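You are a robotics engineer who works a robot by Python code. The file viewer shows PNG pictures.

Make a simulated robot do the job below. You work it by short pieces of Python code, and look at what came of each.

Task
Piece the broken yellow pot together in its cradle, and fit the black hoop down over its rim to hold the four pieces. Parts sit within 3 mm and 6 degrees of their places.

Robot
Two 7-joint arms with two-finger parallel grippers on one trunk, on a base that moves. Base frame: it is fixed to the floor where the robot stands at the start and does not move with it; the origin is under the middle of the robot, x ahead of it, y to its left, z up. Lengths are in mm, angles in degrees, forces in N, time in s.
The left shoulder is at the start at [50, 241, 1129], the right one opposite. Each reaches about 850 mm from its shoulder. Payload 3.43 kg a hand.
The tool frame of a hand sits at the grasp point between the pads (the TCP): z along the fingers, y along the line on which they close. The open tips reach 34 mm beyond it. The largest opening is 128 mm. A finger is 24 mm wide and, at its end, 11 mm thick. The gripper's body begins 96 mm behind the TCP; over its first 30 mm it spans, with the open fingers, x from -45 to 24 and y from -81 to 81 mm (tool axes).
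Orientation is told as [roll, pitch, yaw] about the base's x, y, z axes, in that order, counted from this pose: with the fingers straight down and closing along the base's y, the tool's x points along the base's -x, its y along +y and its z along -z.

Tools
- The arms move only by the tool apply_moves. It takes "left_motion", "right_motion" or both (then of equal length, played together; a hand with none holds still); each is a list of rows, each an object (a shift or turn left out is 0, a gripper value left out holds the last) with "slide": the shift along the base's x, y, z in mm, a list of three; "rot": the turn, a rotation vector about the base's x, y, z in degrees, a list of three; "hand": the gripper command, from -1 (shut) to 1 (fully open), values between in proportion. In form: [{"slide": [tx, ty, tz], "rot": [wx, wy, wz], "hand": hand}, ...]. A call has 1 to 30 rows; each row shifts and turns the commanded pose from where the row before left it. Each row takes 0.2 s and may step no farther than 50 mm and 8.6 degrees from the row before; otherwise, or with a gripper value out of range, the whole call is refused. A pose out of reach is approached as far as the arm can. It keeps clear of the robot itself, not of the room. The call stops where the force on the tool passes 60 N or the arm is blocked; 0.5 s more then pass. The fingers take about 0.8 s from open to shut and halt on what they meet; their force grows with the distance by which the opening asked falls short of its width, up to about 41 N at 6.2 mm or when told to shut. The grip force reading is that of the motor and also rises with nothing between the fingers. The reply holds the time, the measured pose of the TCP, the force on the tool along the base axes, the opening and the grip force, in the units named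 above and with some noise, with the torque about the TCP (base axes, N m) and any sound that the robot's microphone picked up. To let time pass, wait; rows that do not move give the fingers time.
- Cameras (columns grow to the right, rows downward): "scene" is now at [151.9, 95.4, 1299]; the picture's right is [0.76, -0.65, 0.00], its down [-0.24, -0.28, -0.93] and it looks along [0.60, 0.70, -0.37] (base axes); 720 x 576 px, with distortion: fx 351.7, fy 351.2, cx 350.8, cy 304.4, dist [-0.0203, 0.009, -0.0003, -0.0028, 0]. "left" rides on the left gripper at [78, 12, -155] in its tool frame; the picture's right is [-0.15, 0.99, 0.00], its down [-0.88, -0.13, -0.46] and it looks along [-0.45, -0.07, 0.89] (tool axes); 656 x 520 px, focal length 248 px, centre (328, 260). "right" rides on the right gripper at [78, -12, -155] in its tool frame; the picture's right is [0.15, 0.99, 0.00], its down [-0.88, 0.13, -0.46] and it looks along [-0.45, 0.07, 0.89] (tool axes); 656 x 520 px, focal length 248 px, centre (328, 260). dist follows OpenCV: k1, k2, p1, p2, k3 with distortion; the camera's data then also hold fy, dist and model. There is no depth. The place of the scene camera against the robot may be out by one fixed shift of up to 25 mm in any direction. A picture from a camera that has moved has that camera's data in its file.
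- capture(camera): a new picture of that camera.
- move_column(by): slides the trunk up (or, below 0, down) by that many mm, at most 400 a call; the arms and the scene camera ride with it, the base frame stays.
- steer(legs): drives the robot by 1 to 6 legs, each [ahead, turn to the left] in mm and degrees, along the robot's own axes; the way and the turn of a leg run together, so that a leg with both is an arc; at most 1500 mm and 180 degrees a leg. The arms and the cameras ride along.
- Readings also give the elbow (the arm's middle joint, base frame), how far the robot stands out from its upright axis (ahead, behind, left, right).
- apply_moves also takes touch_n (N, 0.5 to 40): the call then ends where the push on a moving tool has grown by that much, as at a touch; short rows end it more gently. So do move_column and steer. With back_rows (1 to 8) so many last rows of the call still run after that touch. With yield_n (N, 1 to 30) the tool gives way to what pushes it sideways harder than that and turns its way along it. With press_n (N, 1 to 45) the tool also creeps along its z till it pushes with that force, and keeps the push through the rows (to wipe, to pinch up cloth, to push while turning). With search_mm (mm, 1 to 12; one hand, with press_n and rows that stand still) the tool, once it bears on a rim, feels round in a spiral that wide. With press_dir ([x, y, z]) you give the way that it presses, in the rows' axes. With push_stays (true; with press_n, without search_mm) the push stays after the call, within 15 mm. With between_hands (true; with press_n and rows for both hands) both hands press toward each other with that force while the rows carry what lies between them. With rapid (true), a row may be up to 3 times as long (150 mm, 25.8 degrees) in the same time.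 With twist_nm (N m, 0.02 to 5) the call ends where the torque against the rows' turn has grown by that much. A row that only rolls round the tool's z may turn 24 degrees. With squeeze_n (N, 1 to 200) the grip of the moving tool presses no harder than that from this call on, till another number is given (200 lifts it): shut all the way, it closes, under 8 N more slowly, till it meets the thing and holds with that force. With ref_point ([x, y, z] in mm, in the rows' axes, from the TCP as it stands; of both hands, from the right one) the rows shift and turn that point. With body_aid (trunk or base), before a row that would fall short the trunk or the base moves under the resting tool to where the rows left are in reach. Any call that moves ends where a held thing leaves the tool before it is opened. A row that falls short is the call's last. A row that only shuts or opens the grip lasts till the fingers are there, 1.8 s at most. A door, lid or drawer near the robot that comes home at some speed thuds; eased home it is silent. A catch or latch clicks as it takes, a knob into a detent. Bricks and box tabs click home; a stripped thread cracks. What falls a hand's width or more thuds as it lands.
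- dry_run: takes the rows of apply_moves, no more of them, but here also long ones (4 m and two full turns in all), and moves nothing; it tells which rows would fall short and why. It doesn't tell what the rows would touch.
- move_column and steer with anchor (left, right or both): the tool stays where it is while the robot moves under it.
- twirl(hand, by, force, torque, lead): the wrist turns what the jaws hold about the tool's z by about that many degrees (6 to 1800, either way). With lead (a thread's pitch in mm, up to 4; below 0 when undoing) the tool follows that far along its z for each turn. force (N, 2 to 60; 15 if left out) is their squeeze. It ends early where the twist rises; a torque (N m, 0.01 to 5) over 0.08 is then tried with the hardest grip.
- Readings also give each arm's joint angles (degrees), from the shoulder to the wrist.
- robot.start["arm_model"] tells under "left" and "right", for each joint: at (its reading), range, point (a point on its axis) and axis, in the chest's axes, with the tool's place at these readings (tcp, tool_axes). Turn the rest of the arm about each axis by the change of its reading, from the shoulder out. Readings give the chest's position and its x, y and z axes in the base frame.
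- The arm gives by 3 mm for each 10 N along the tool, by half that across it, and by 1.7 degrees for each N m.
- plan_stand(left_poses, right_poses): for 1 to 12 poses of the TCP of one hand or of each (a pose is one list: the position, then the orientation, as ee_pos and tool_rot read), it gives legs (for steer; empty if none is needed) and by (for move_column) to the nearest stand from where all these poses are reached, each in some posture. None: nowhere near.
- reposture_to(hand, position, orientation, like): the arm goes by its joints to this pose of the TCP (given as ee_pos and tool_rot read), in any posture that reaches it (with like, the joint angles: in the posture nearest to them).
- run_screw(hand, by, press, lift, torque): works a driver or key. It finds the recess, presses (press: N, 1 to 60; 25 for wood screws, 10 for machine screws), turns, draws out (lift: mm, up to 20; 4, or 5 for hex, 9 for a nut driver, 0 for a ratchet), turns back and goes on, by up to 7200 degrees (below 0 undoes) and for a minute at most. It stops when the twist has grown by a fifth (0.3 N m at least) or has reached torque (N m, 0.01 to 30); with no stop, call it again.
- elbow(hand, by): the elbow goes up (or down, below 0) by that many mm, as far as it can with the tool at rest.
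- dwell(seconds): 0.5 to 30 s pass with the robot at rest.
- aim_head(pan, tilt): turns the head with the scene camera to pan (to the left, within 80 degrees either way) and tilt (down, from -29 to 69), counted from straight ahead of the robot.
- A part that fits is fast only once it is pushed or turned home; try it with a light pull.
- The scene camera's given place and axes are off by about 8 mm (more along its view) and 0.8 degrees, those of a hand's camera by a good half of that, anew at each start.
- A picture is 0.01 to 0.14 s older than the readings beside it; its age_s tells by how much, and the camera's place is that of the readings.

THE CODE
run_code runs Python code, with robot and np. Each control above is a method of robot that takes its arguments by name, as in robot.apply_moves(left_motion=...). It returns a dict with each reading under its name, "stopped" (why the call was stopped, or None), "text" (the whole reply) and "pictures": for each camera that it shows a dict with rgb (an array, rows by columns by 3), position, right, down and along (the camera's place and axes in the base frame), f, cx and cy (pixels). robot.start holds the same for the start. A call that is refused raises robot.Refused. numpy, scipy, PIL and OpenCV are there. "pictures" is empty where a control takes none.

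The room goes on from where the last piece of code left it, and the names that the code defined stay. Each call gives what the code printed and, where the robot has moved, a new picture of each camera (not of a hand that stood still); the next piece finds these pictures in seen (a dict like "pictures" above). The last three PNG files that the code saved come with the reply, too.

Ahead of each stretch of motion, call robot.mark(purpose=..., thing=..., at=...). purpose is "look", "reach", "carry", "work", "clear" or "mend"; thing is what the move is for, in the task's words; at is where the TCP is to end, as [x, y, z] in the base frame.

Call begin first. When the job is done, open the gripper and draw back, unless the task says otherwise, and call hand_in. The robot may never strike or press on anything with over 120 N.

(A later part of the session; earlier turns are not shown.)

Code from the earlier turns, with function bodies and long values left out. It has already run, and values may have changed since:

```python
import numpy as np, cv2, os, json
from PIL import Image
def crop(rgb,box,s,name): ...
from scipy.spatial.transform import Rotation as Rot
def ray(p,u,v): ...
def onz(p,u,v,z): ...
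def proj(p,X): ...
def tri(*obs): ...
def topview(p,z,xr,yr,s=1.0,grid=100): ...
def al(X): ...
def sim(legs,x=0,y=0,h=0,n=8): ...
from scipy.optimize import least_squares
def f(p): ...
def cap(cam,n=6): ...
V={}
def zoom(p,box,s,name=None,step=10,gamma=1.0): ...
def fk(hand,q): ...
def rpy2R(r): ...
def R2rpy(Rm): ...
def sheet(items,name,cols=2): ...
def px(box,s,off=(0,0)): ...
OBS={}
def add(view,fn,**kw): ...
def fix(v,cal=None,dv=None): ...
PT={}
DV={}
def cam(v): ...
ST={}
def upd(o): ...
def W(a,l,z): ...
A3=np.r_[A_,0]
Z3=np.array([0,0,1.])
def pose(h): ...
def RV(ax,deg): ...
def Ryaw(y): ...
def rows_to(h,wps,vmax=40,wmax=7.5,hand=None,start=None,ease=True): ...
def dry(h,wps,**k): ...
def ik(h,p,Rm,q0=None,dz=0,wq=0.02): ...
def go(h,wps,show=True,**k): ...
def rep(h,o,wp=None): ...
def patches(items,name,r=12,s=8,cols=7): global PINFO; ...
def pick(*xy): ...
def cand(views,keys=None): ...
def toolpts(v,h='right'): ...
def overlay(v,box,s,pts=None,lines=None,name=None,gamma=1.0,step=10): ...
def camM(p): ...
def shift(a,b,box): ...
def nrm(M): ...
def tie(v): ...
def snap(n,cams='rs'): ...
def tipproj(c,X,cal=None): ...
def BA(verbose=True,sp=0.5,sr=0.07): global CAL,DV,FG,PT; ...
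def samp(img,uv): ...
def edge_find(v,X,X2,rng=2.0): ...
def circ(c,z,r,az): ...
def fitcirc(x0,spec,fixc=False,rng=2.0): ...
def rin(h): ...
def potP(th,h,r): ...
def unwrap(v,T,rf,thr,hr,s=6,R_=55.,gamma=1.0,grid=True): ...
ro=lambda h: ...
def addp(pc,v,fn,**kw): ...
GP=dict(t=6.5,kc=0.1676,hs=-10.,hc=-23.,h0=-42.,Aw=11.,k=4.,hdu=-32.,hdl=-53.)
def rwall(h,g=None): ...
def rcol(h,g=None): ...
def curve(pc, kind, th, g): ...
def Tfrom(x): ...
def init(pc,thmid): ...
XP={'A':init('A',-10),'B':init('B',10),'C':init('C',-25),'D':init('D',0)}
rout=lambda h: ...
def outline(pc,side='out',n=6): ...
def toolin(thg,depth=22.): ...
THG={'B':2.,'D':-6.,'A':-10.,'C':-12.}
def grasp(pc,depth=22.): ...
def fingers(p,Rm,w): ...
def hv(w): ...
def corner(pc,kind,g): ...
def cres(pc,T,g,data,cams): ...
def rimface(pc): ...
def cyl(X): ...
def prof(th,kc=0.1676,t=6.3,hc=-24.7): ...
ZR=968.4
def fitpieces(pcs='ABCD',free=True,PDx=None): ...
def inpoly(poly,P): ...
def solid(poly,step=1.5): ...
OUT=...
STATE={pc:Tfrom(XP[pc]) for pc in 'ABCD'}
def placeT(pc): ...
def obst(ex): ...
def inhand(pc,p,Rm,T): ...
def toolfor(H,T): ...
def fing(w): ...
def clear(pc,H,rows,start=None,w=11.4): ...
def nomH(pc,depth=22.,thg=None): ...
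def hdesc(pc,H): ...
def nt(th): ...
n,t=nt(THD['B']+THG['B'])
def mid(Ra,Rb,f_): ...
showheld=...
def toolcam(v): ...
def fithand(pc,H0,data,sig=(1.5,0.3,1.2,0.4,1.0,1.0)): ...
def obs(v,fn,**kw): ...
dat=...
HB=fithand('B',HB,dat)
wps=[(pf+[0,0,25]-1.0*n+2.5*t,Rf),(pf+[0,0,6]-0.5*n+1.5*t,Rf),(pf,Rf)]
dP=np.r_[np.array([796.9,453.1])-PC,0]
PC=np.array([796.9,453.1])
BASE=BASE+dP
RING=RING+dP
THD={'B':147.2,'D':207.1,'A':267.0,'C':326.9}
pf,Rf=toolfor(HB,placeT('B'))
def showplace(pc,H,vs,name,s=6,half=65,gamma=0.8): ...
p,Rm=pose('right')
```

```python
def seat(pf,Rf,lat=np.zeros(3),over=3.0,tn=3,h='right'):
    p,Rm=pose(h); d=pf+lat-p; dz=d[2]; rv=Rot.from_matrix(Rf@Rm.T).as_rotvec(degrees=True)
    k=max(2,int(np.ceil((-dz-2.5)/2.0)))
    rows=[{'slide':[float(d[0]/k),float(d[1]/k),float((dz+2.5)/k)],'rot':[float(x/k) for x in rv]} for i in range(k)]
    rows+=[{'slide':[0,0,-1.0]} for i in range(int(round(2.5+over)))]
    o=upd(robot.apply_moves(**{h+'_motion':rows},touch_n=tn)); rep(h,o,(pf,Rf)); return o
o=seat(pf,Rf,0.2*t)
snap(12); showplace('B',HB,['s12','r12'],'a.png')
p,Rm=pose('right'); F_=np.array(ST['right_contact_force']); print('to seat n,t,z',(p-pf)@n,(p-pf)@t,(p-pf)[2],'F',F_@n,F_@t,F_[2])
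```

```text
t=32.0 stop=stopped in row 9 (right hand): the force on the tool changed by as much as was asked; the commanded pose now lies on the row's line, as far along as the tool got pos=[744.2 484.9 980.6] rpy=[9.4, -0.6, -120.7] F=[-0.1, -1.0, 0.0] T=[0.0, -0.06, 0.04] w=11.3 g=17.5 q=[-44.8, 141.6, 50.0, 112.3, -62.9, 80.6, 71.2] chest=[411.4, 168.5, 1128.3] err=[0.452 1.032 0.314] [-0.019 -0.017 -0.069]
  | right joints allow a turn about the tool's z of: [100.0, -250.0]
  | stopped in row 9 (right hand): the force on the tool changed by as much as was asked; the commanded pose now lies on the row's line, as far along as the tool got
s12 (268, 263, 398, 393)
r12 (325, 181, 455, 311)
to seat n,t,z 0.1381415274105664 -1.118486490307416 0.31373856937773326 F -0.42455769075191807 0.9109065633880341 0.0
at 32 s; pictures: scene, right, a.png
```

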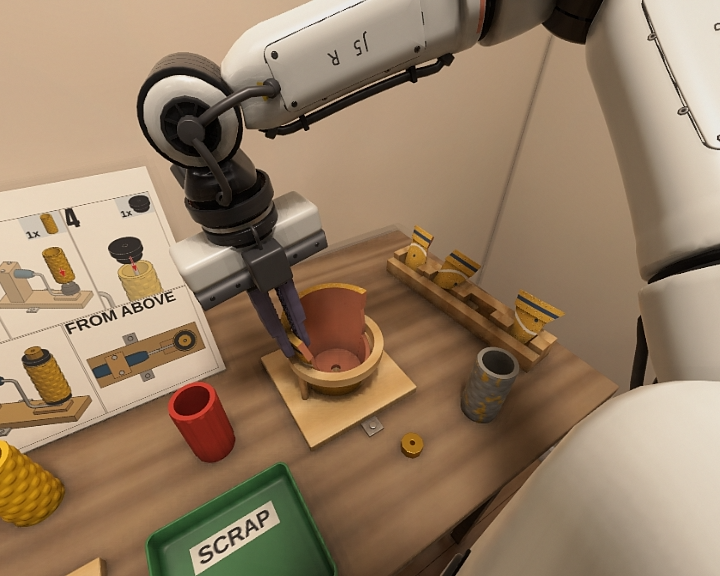

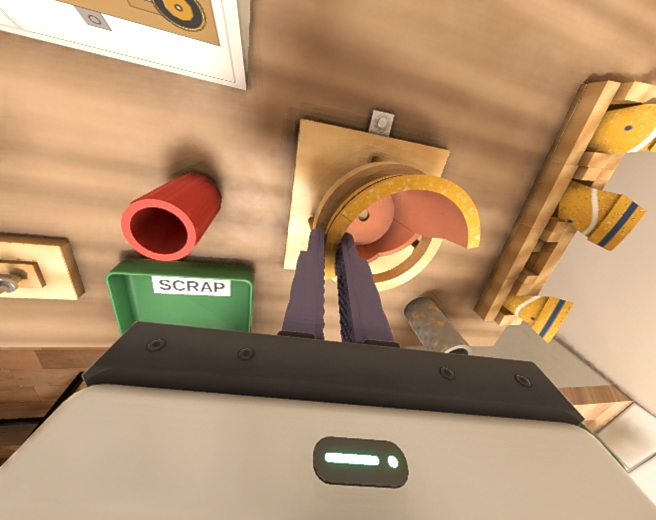

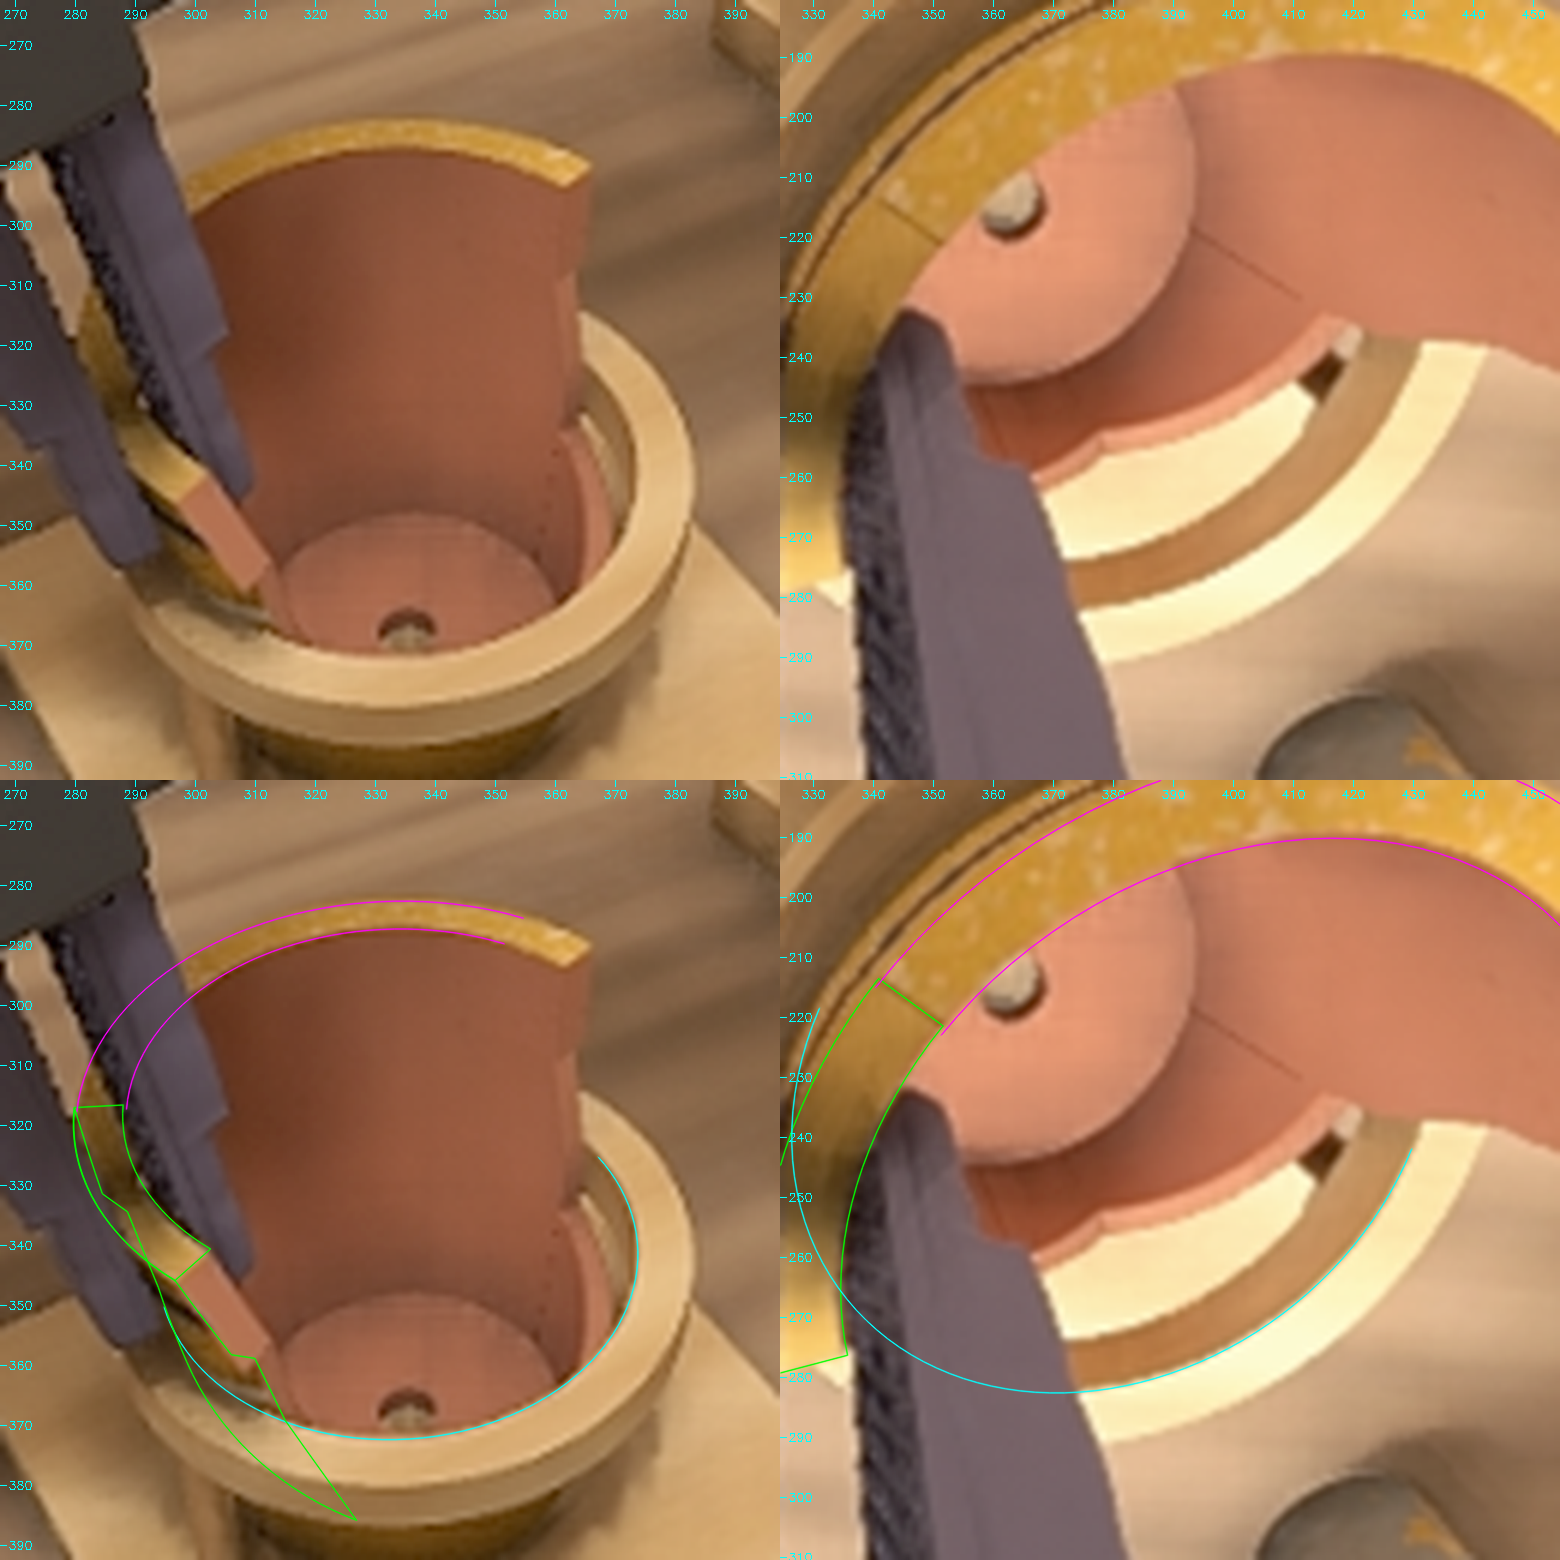

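```python
STATE['B']=placeT('B')
fn=px((450,80),5)
addp('D','r10',fn,dot=[(591,239)],stripe=[(897,100),(822,215),(752,336)],white=[(719,145),(714,210),(680,280),(620,335)],cL=[(988,70)],cR=[(812,349)])
addp('C','r10',fn,dot=[(385,641)],stripe=[(630,560),(570,650),(513,738)],white=[(476,505),(481,600),(470,665),(450,695)],cL=[(672,586)],cR=[(551,766)])
addp('A','r10',fn,dot=[(254,1079)],stripe=[(371,995),(335,1075),(292,1152)],white=[(270,985),(225,1012),(195,1045),(188,1068)],cL=[(415,1002)],cR=[(322,1188)])
fitpieces()
for pc in 'ACD': STATE[pc]=Tfrom(XP[pc])
print(ST['right_elbow'])
THG['D']=-8.
p0,R0_=pose('right'); pg,Rg=grasp('D')
wps=[(p0-36*R0_[:,2],R0_),(W(840,-480,1035),mid(R0_,Rg,.3)),(W(930,-700,1000),mid(R0_,Rg,.85)),(pg-36*Rg[:,2],Rg)]
clear('D',None,rows_to('right',wps,vmax=40),w=30)
dry('right',wps+[(pg,Rg),(pg-40*Rg[:,2],Rg)])
for d in(0,36,45): print(d,ik('right',pg-d*Rg[:,2],Rg,[90,60,-85,25,-70,105,-20]))
Image.fromarray(np.hstack([unwrap('r10',Tfrom(XP[pc]),rout,tr,(-95,8),5,gamma=.8) for pc,tr in(('D',(-50,45)),('A',(-55,35)),('C',(-70,25)))])).save('a.png')
```

```text
{'t': 6.3, 'kc': 0.17, 'hs': -10.87, 'hc': -24.65, 'h0': -38.93, 'Aw': 10.48, 'k': 3.0, 'hdu': -28.78, 'hdl': -49.3, 'LA': -43.32, 'RA': 24.81, 'LB': -27.23, 'RB': 22.12, 'LC': -33.49, 'RC': 15.85, 'LD': -38.03, 'RD': 14.46} 0.3821326165367576
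A lean 33.3 roll 3.6 rms 0.41 [ 709.6 -732. ] 940.6 [ -23.9   -1.  -117.4]
B lean 40.8 roll 1.2 rms 0.38 [ 795.6 -734. ] 944.2 [ -31.2   -4.  -125.3]
C lean 40.1 roll 0.2 rms 0.39 [ 852.2 -725.8] 938.9 [ -29.9    8.3 -112.1]
D lean 39.8 roll -0.9 rms 0.36 [ 954.2 -719.8] 940.4 [ -30.3   -0.5 -124.4]
[882.9, 274.5, 1300.3]
[[  0.    0.    0.    0.    0.    0.    0.    0.    0.    0.    0.    0.    0.    0.    0.    0.    0.    0.    0.    0.    0.    0.    0.    0.    0.    0.
    0.    0. ]
 [  8.6   8.2  11.5  18.6  20.5  24.1  29.4  32.9  31.4  32.2  33.2  33.8  35.9  43.8  55.6  69.8  84.7 100.1  85.9  72.6  61.   52.1  47.9  48.6  52.5  59.7
   63.3  67.5]
 [  0.    0.    0.    0.    0.    0.    0.    0.    0.    0.    0.    0.    0.    0.    0.    0.    0.    0.    0.    0.    0.    0.    0.    0.    0.    0.
    0.    0. ]]
16 rows
right hand would fall short: row 16 (row 16: joint 1 at its end (1 is at the shoulder); short by 10.0 mm and 0.0 degrees; the last pose is in reach with the trunk moved by 50.0 mm; with body_aid the robot looks for a place from which the rows are in reach)
0 (array([ 90.,  67., -83.,  28., -67., 104., -15.]), 0.0, array([ 963.,  202., 1130.]))
36 (array([ 97.,  58., -87.,   8., -72., 111., -25.]), 1.9, array([ 950.,  247., 1152.]))
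45 (array([ 99.,  58., -87.,   8., -73., 111., -25.]), 4.5, array([ 950.,  245., 1156.]))
at 32 s; pictures: scene, a.png
```

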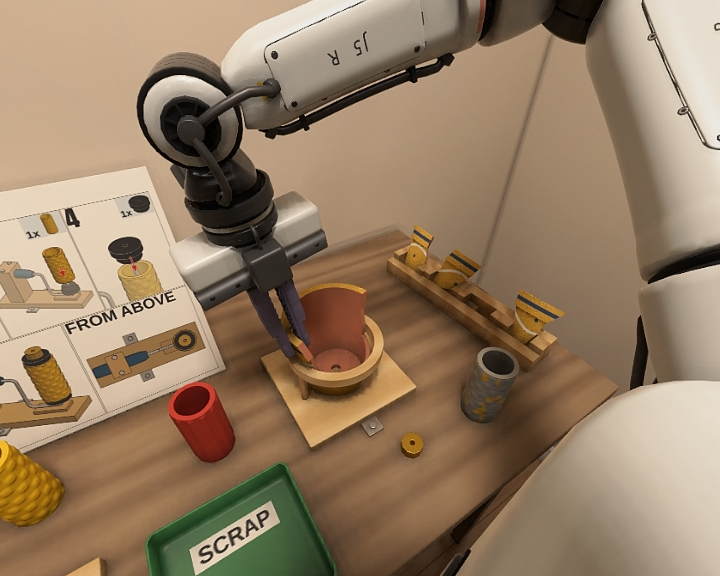

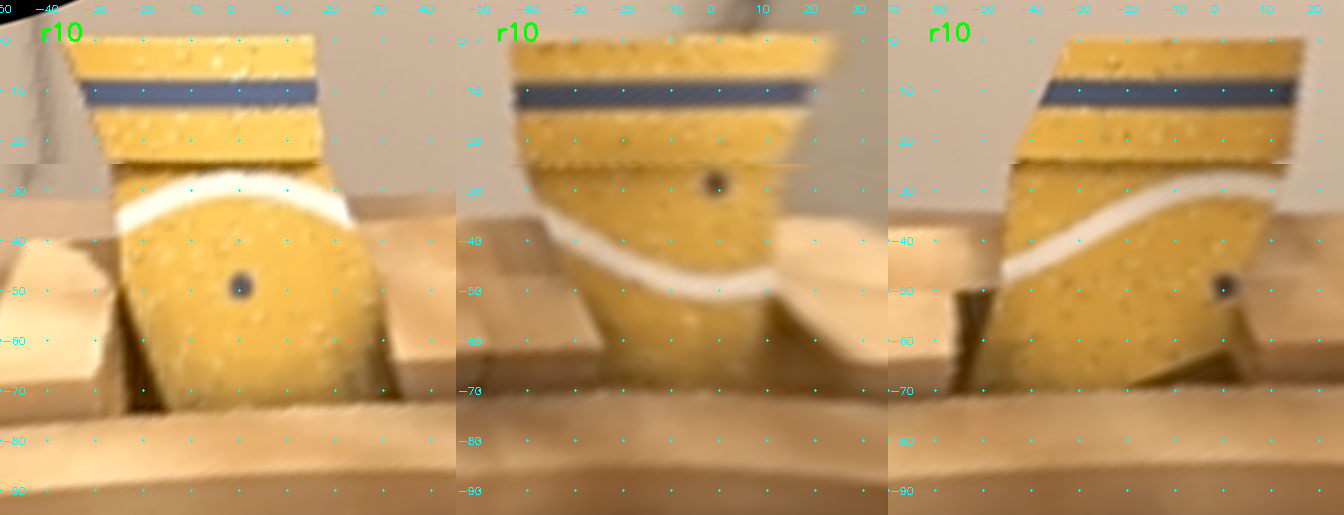

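```python
def rolled(pc,roll,depth=22.):
    p,Rm=grasp(pc,depth); c=p+23*Rm[:,2]; R2=RV(Rm[:,1],roll)@Rm; return c-23*R2[:,2],R2,Rm[:,2]
for thg,roll in((-2,0),(-3,-5),(-3,5),(-3,-10)):
    THG['D']=thg; pg,Rg,ax=rolled('D',roll); print('---',thg,roll,Rg[:,2]@A3,ik('right',pg-36*ax,Rg,[90,60,-85,25,-70,105,-20]))
    wps=[(p0-36*R0_[:,2],R0_),(W(840,-480,1035),mid(R0_,Rg,.3)),(W(925,-690,1000),mid(R0_,Rg,.85)),(pg-34*ax,Rg)]
    rows=rows_to('right',wps)+rows_to('right',[(pg,Rg)],start=wps[-1],vmax=12)+rows_to('right',[(pg-36*ax,Rg)],start=(pg,Rg),vmax=12)
    print(len(rows),robot.dry_run(right_motion=rows)['text'])
```

```text
--- -2 0 0.021501039245519597 (array([ 96.,  67., -84.,  24., -71., 108., -23.]), 0.0, array([ 962.,  203., 1144.]))
21 every row is in reach
--- -3 -5 -0.06857886455646114 (array([ 97.,  57., -88.,   8., -73., 113., -30.]), 9.1, array([ 949.,  251., 1153.]))
21 right hand would fall short: row 13 (row 13: joint 1 at its end (1 is at the shoulder); short by 14.0 mm and 1.0 degrees; no clear posture reaches the last pose from here; it does with the base 200.0 mm ahead and 0.0 to the left; it does with the tool turned by [3.0, -14.0, -5.0] degrees about the base axes; with body_aid the robot looks for a place from which the rows are in reach)
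--- -3 5 0.10567272921905144 (array([ 93.,  75., -82.,  39., -67., 101., -15.]), 0.0, array([ 967.,  158., 1137.]))
21 every row is in reach
--- -3 -10 -0.15525358114432522 (array([ 98.,  56., -90.,   8., -74., 114., -30.]), 21.5, array([ 946.,  257., 1153.]))
21 right hand would fall short: row 12, 13 (row 12: joint 1 at its end (1 is at the shoulder); short by 12.0 mm and 1.0 degrees; no clear posture reaches the last pose from here; it does with the base 200.0 mm ahead and 0.0 to the left; it does with the tool turned by [22.0, -14.0, -15.0] degrees about the base axes; with body_aid the robot looks for a place from which the rows are in reach)
at 32 s; pictures: scene
```

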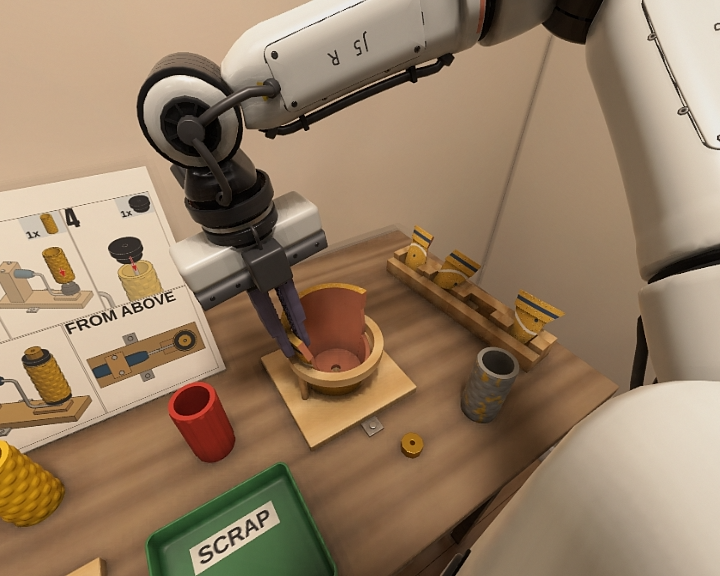

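```python
THG['D']=-2.; pg,Rg,ax=rolled('D',2)
robot.mark(purpose="clear",thing="first pot piece",at=[float(x) for x in p0-36*R0_[:,2]])
o=upd(robot.apply_moves(right_motion=[{'hand':hv(30)}]+rows_to('right',[(p0-36*R0_[:,2],R0_)],vmax=18))); rep('right',o); snap(13)
robot.mark(purpose="reach",thing="second pot piece",at=[float(x) for x in pg])
wps=[(W(840,-480,1040),mid(R0_,Rg,.3)),(W(925,-690,1000),mid(R0_,Rg,.85)),(pg-34*ax,Rg)]
o=go('right',wps); snap(14); print(ST['right_elbow'])
showplace('B',None,['s14','r13'],'a.png')
ln=[rimface(pc)@Tfrom(XP[pc])[0].T+Tfrom(XP[pc])[1] for pc in 'ACD']
Image.fromarray(np.hstack([zoom(V['r14'],(280,180,390,335),6),overlay('r14',(280,180,390,335),6,lines=ln)])).save('b.png')
```

```text
t=33.5 stop=None pos=[ 737.7  487.  1016.2] rpy=[9.4, -0.6, -120.7] F=[0.1, 0.1, -1.0] T=[-0.03, 0.01, 0.0] w=29.9 g=0.0 q=[-44.2, 141.5, 55.4, 109.6, -60.4, 86.7, 71.0] chest=[411.5, 168.5, 1128.7]
  | right joints allow a turn about the tool's z of: [100.0, -250.0]
t=36.4 stop=None pos=[1131.5  406.4  969.4] rpy=[-30.5, 3.7, -122.5] F=[-0.4, 0.6, 0.5] T=[-0.02, -0.01, 0.02] w=29.9 g=0.1 q=[-64.0, 112.5, 45.0, 30.6, -38.2, 97.9, -24.7] chest=[411.4, 168.6, 1128.4] err=[ 0.398  2.536 -0.295] [ 0.003  0.232 -0.122]
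  | right joints allow a turn about the tool's z of: [200.0, -150.0]
[959.9, 187.7, 1174.6]
s14 (268, 263, 398, 393)
r13 (318, 165, 448, 295)
at 36 s; pictures: scene, right, a.png, b.png
```

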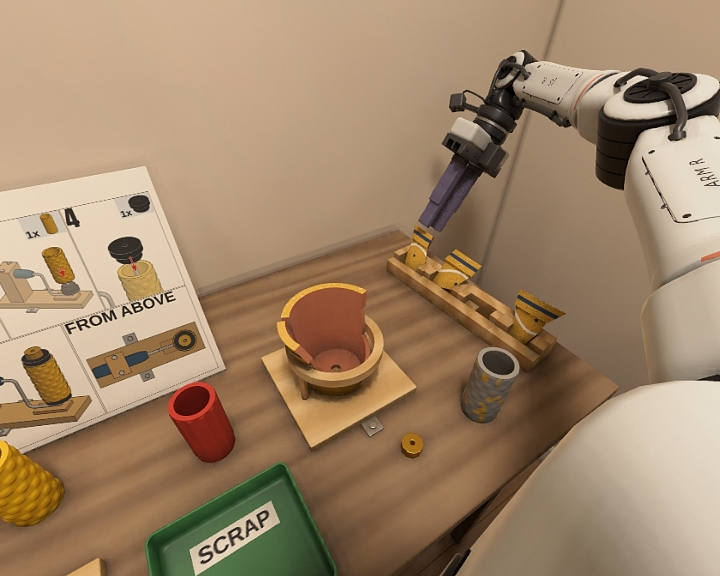

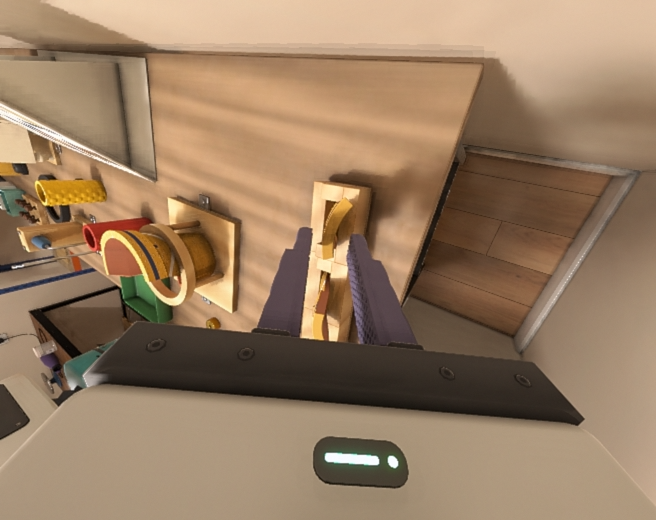

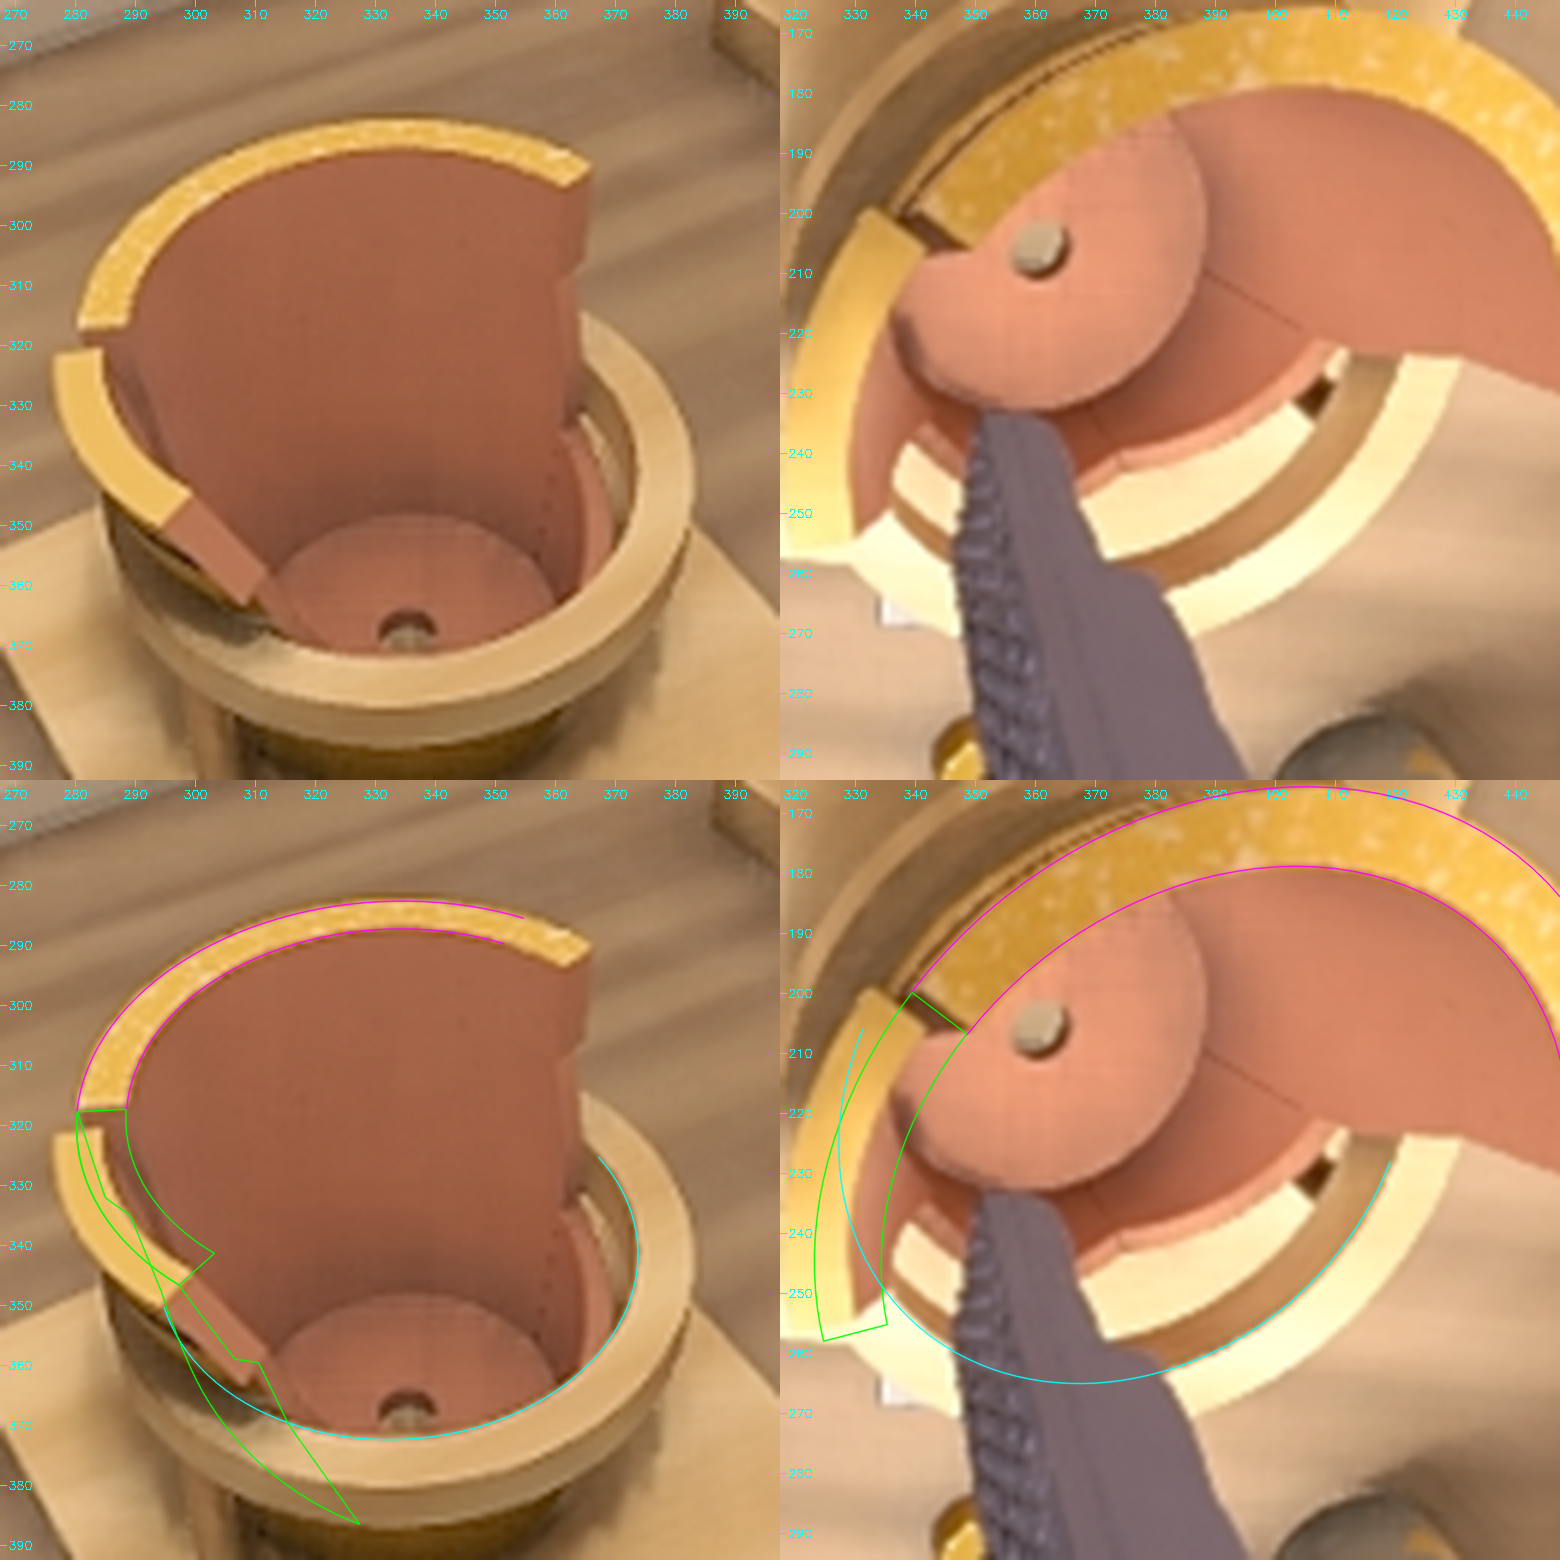

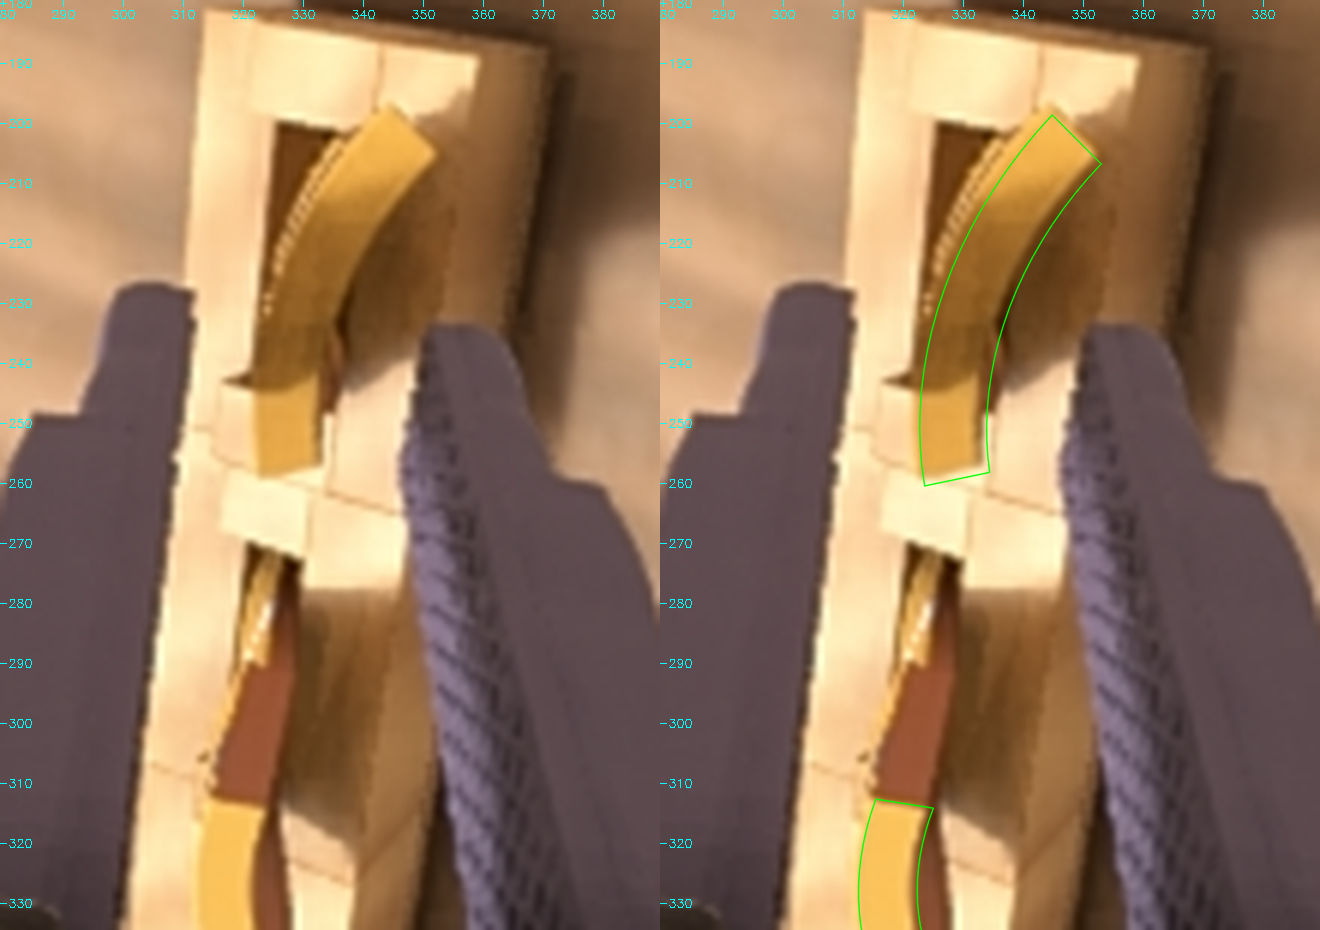

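```python
def fitworld(pc,T0,data):
    cams={v:cam(v) for v,_,_ in data}; Tp=placeT(pc); n,t=nt(THD[pc]+THG[pc]); c=np.r_[PC,ZR-47]+50*n
    def mk(x):
        D=Rot.from_rotvec(np.radians(x[3]*n+x[4]*t+x[5]*Z3)).as_matrix(); return D@Tp[0],D@(Tp[1]-c)+c+x[0]*n+x[1]*t+x[2]*Z3
    s=least_squares(lambda x:np.r_[0.3*x/[5,5,5,5,8,5],cres(pc,mk(x),GP,data,cams)],np.zeros(6),loss='soft_l1',f_scale=0.7)
    T=mk(s.x); print(pc,'at ring: n,t,z | rot n,t,z',s.x.round(1),'rms',np.std(s.fun[6:]).round(2))
    o=np.array(OUT[pc]); X=potP(o[:,0],o[:,1],rwall(o[:,1]))
    for q,x in zip(o,X): print('  ',q,cyl(T[0]@x+T[1])-cyl(Tp[0]@x+Tp[1]))
    return T
dat=obs('s14',px((268,263),6),cL=[(54,353)],iL=[(101,348)],cR=[(160,528)],iR=[(192,495)])+obs('r13',px((318,165),6,(780,0)),cL=[(869,205)],iL=[(927,245)],iR=[(855,537)],topin=[(868,350),(850,450)],top=[(810,300)])
TB=fitworld('B',None,dat)
def showT(Ts,vs,name,s=7,half=55,gamma=0.8,ctr=None):
    ims=[]
    for v in vs:
        c=proj(cam(v),np.r_[PC,ZR-35] if ctr is None else ctr)[0].astype(int); box=(int(c[0]-half),int(c[1]-half),int(c[0]+half),int(c[1]+half)); ln=[]
        for pc,T in Ts.items(): ln+=[outline(pc)@T[0].T+T[1],(outline(pc,'in')@T[0].T+T[1],(0,255,255))]
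        ims.append(np.vstack([zoom(V[v],box,s,gamma=gamma),overlay(v,box,s,lines=ln,gamma=gamma)])); print(v,box)
    Image.fromarray(np.hstack(ims)).save(name)
showT({'B':TB},['s14','r13'],'a.png',ctr=np.r_[PC,ZR-40]+30*n)
zoom(V['r14'],(90,205,230,320),9,'b.png');
```

```text
B at ring: n,t,z | rot n,t,z [ 1.1 -0.1 -2.3 -0.3  4.7  1.1] rms 0.24
   [-27.3   0. ] [ 2.5 -2.7  4.7]
   [-20.3 -25. ] [ 1.3 -2.6  3. ]
   [-18. -48.] [ 0.4 -2.3  1.3]
   [ -7.7 -64. ] [-0.2 -2.2 -0.1]
   [ 48. -88.] [ 2.1 -0.9 -2.4]
   [ 35. -48.] [-0.4 -2.   0.2]
   [ 32. -25.] [-1.1 -2.5  2. ]
   [22.1  0. ] [-1.1 -3.2  4.3]
s14 (259, 290, 369, 400)
r13 (296, 167, 406, 277)
at 36 s; pictures: a.png, b.png
```

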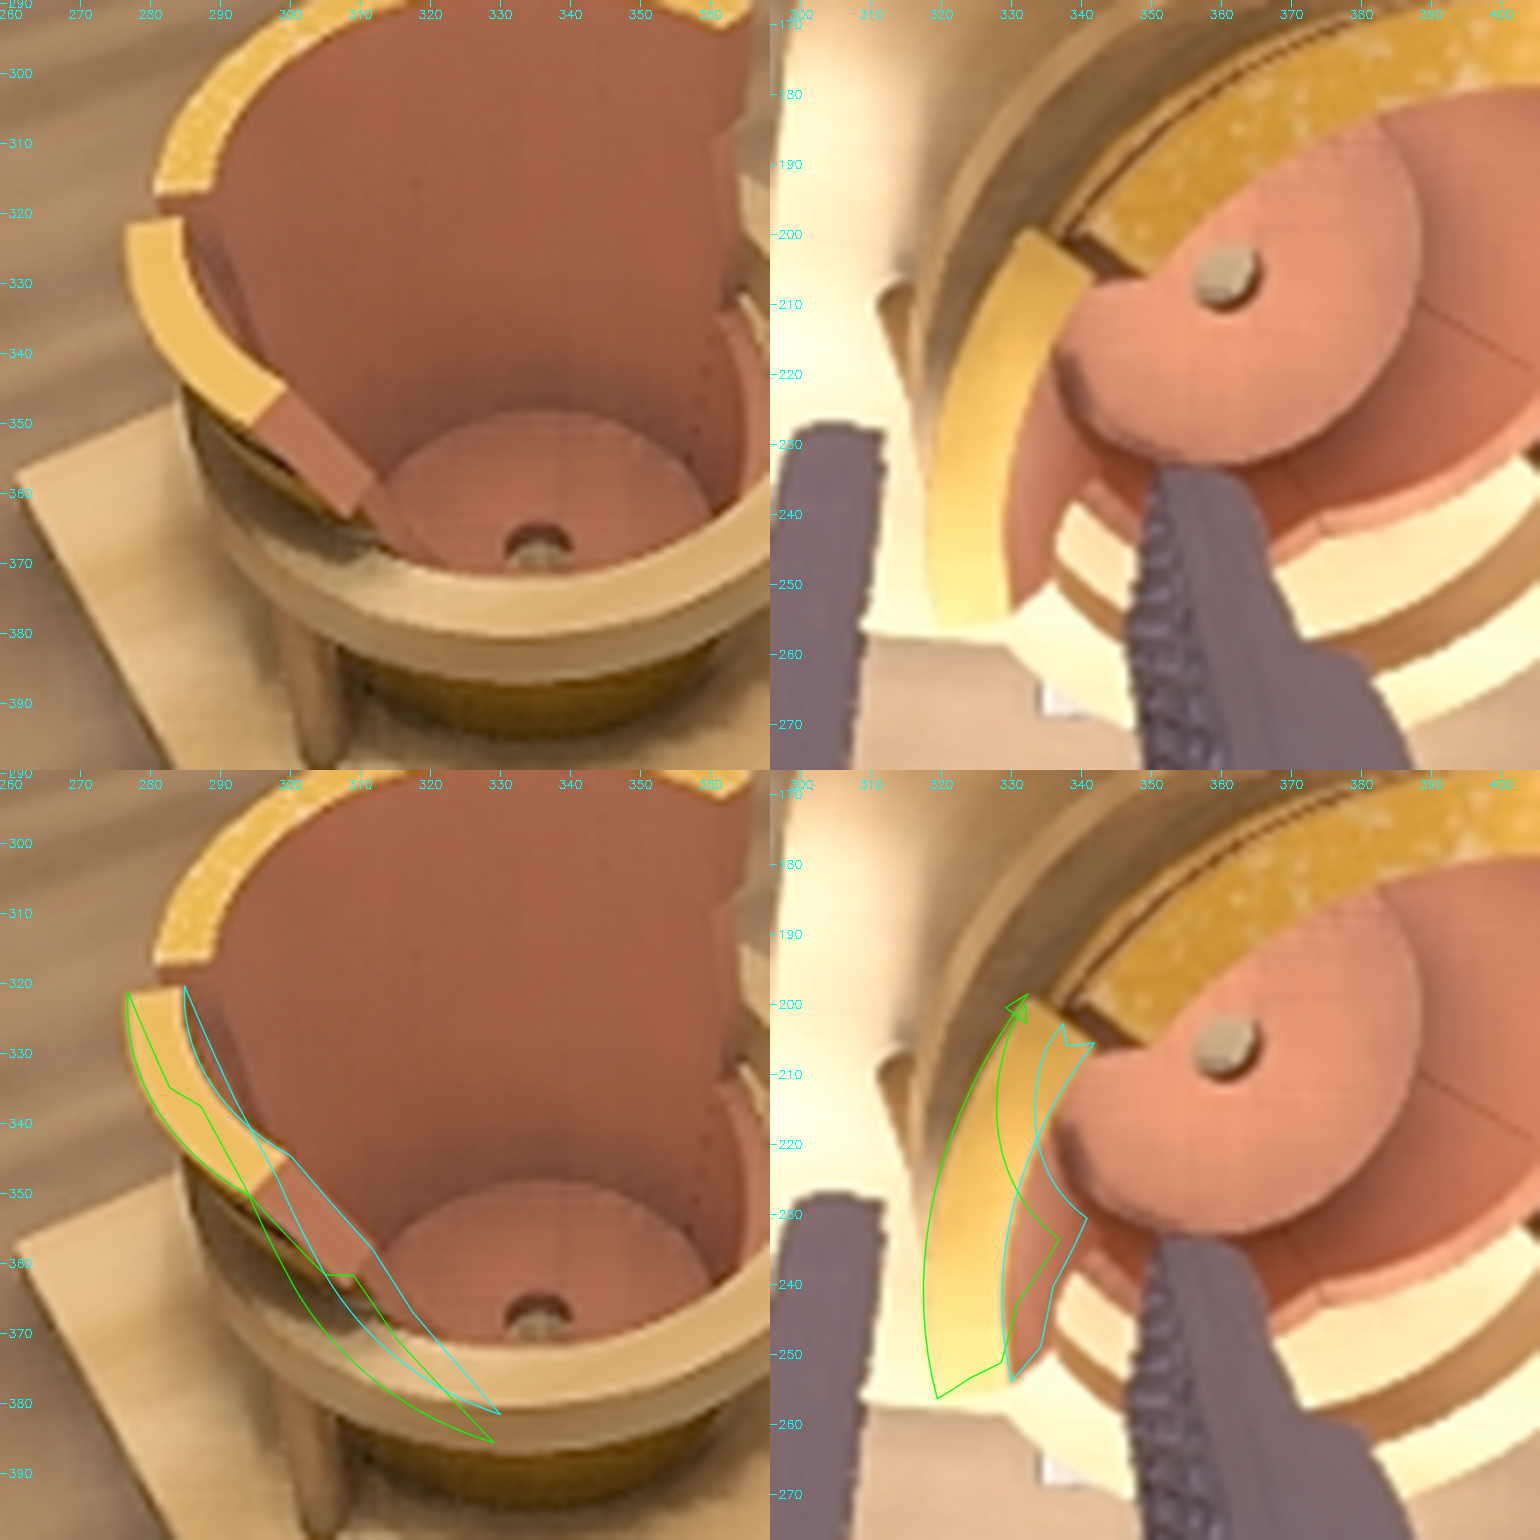

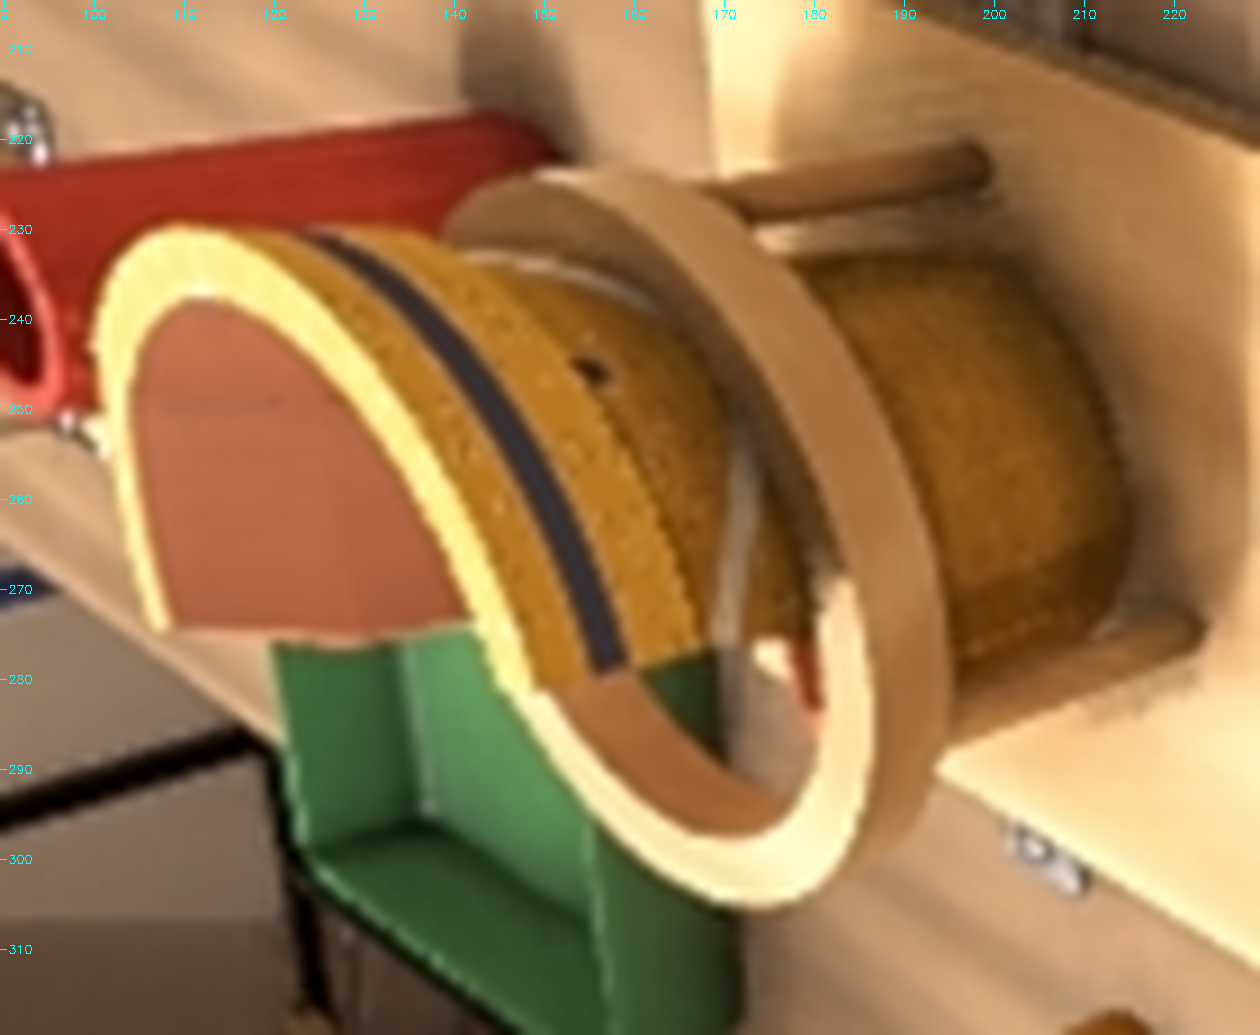

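```python
sheet([('s12',(285,335,335,400),12,5),('s14',(285,335,335,400),12,5),('r13',(322,200,362,262),12,5)],'a.png',cols=3)
sheet([('s0',(105,392,200,460),9,10),('l1',(238,218,325,295),8,10),('l0',(432,0,555,108),6,10),('r1',(430,250,495,305),10,10)],'b.png')
im=np.vstack([np.hstack([zoom(V['s0'],(105,392,200,460),9,gamma=.45),zoom(V['l0'],(432,0,555,102),6,gamma=.45)])]); Image.fromarray(im).save('c.png')
```

```text
at 36 s; pictures: a.png, b.png, c.png
```

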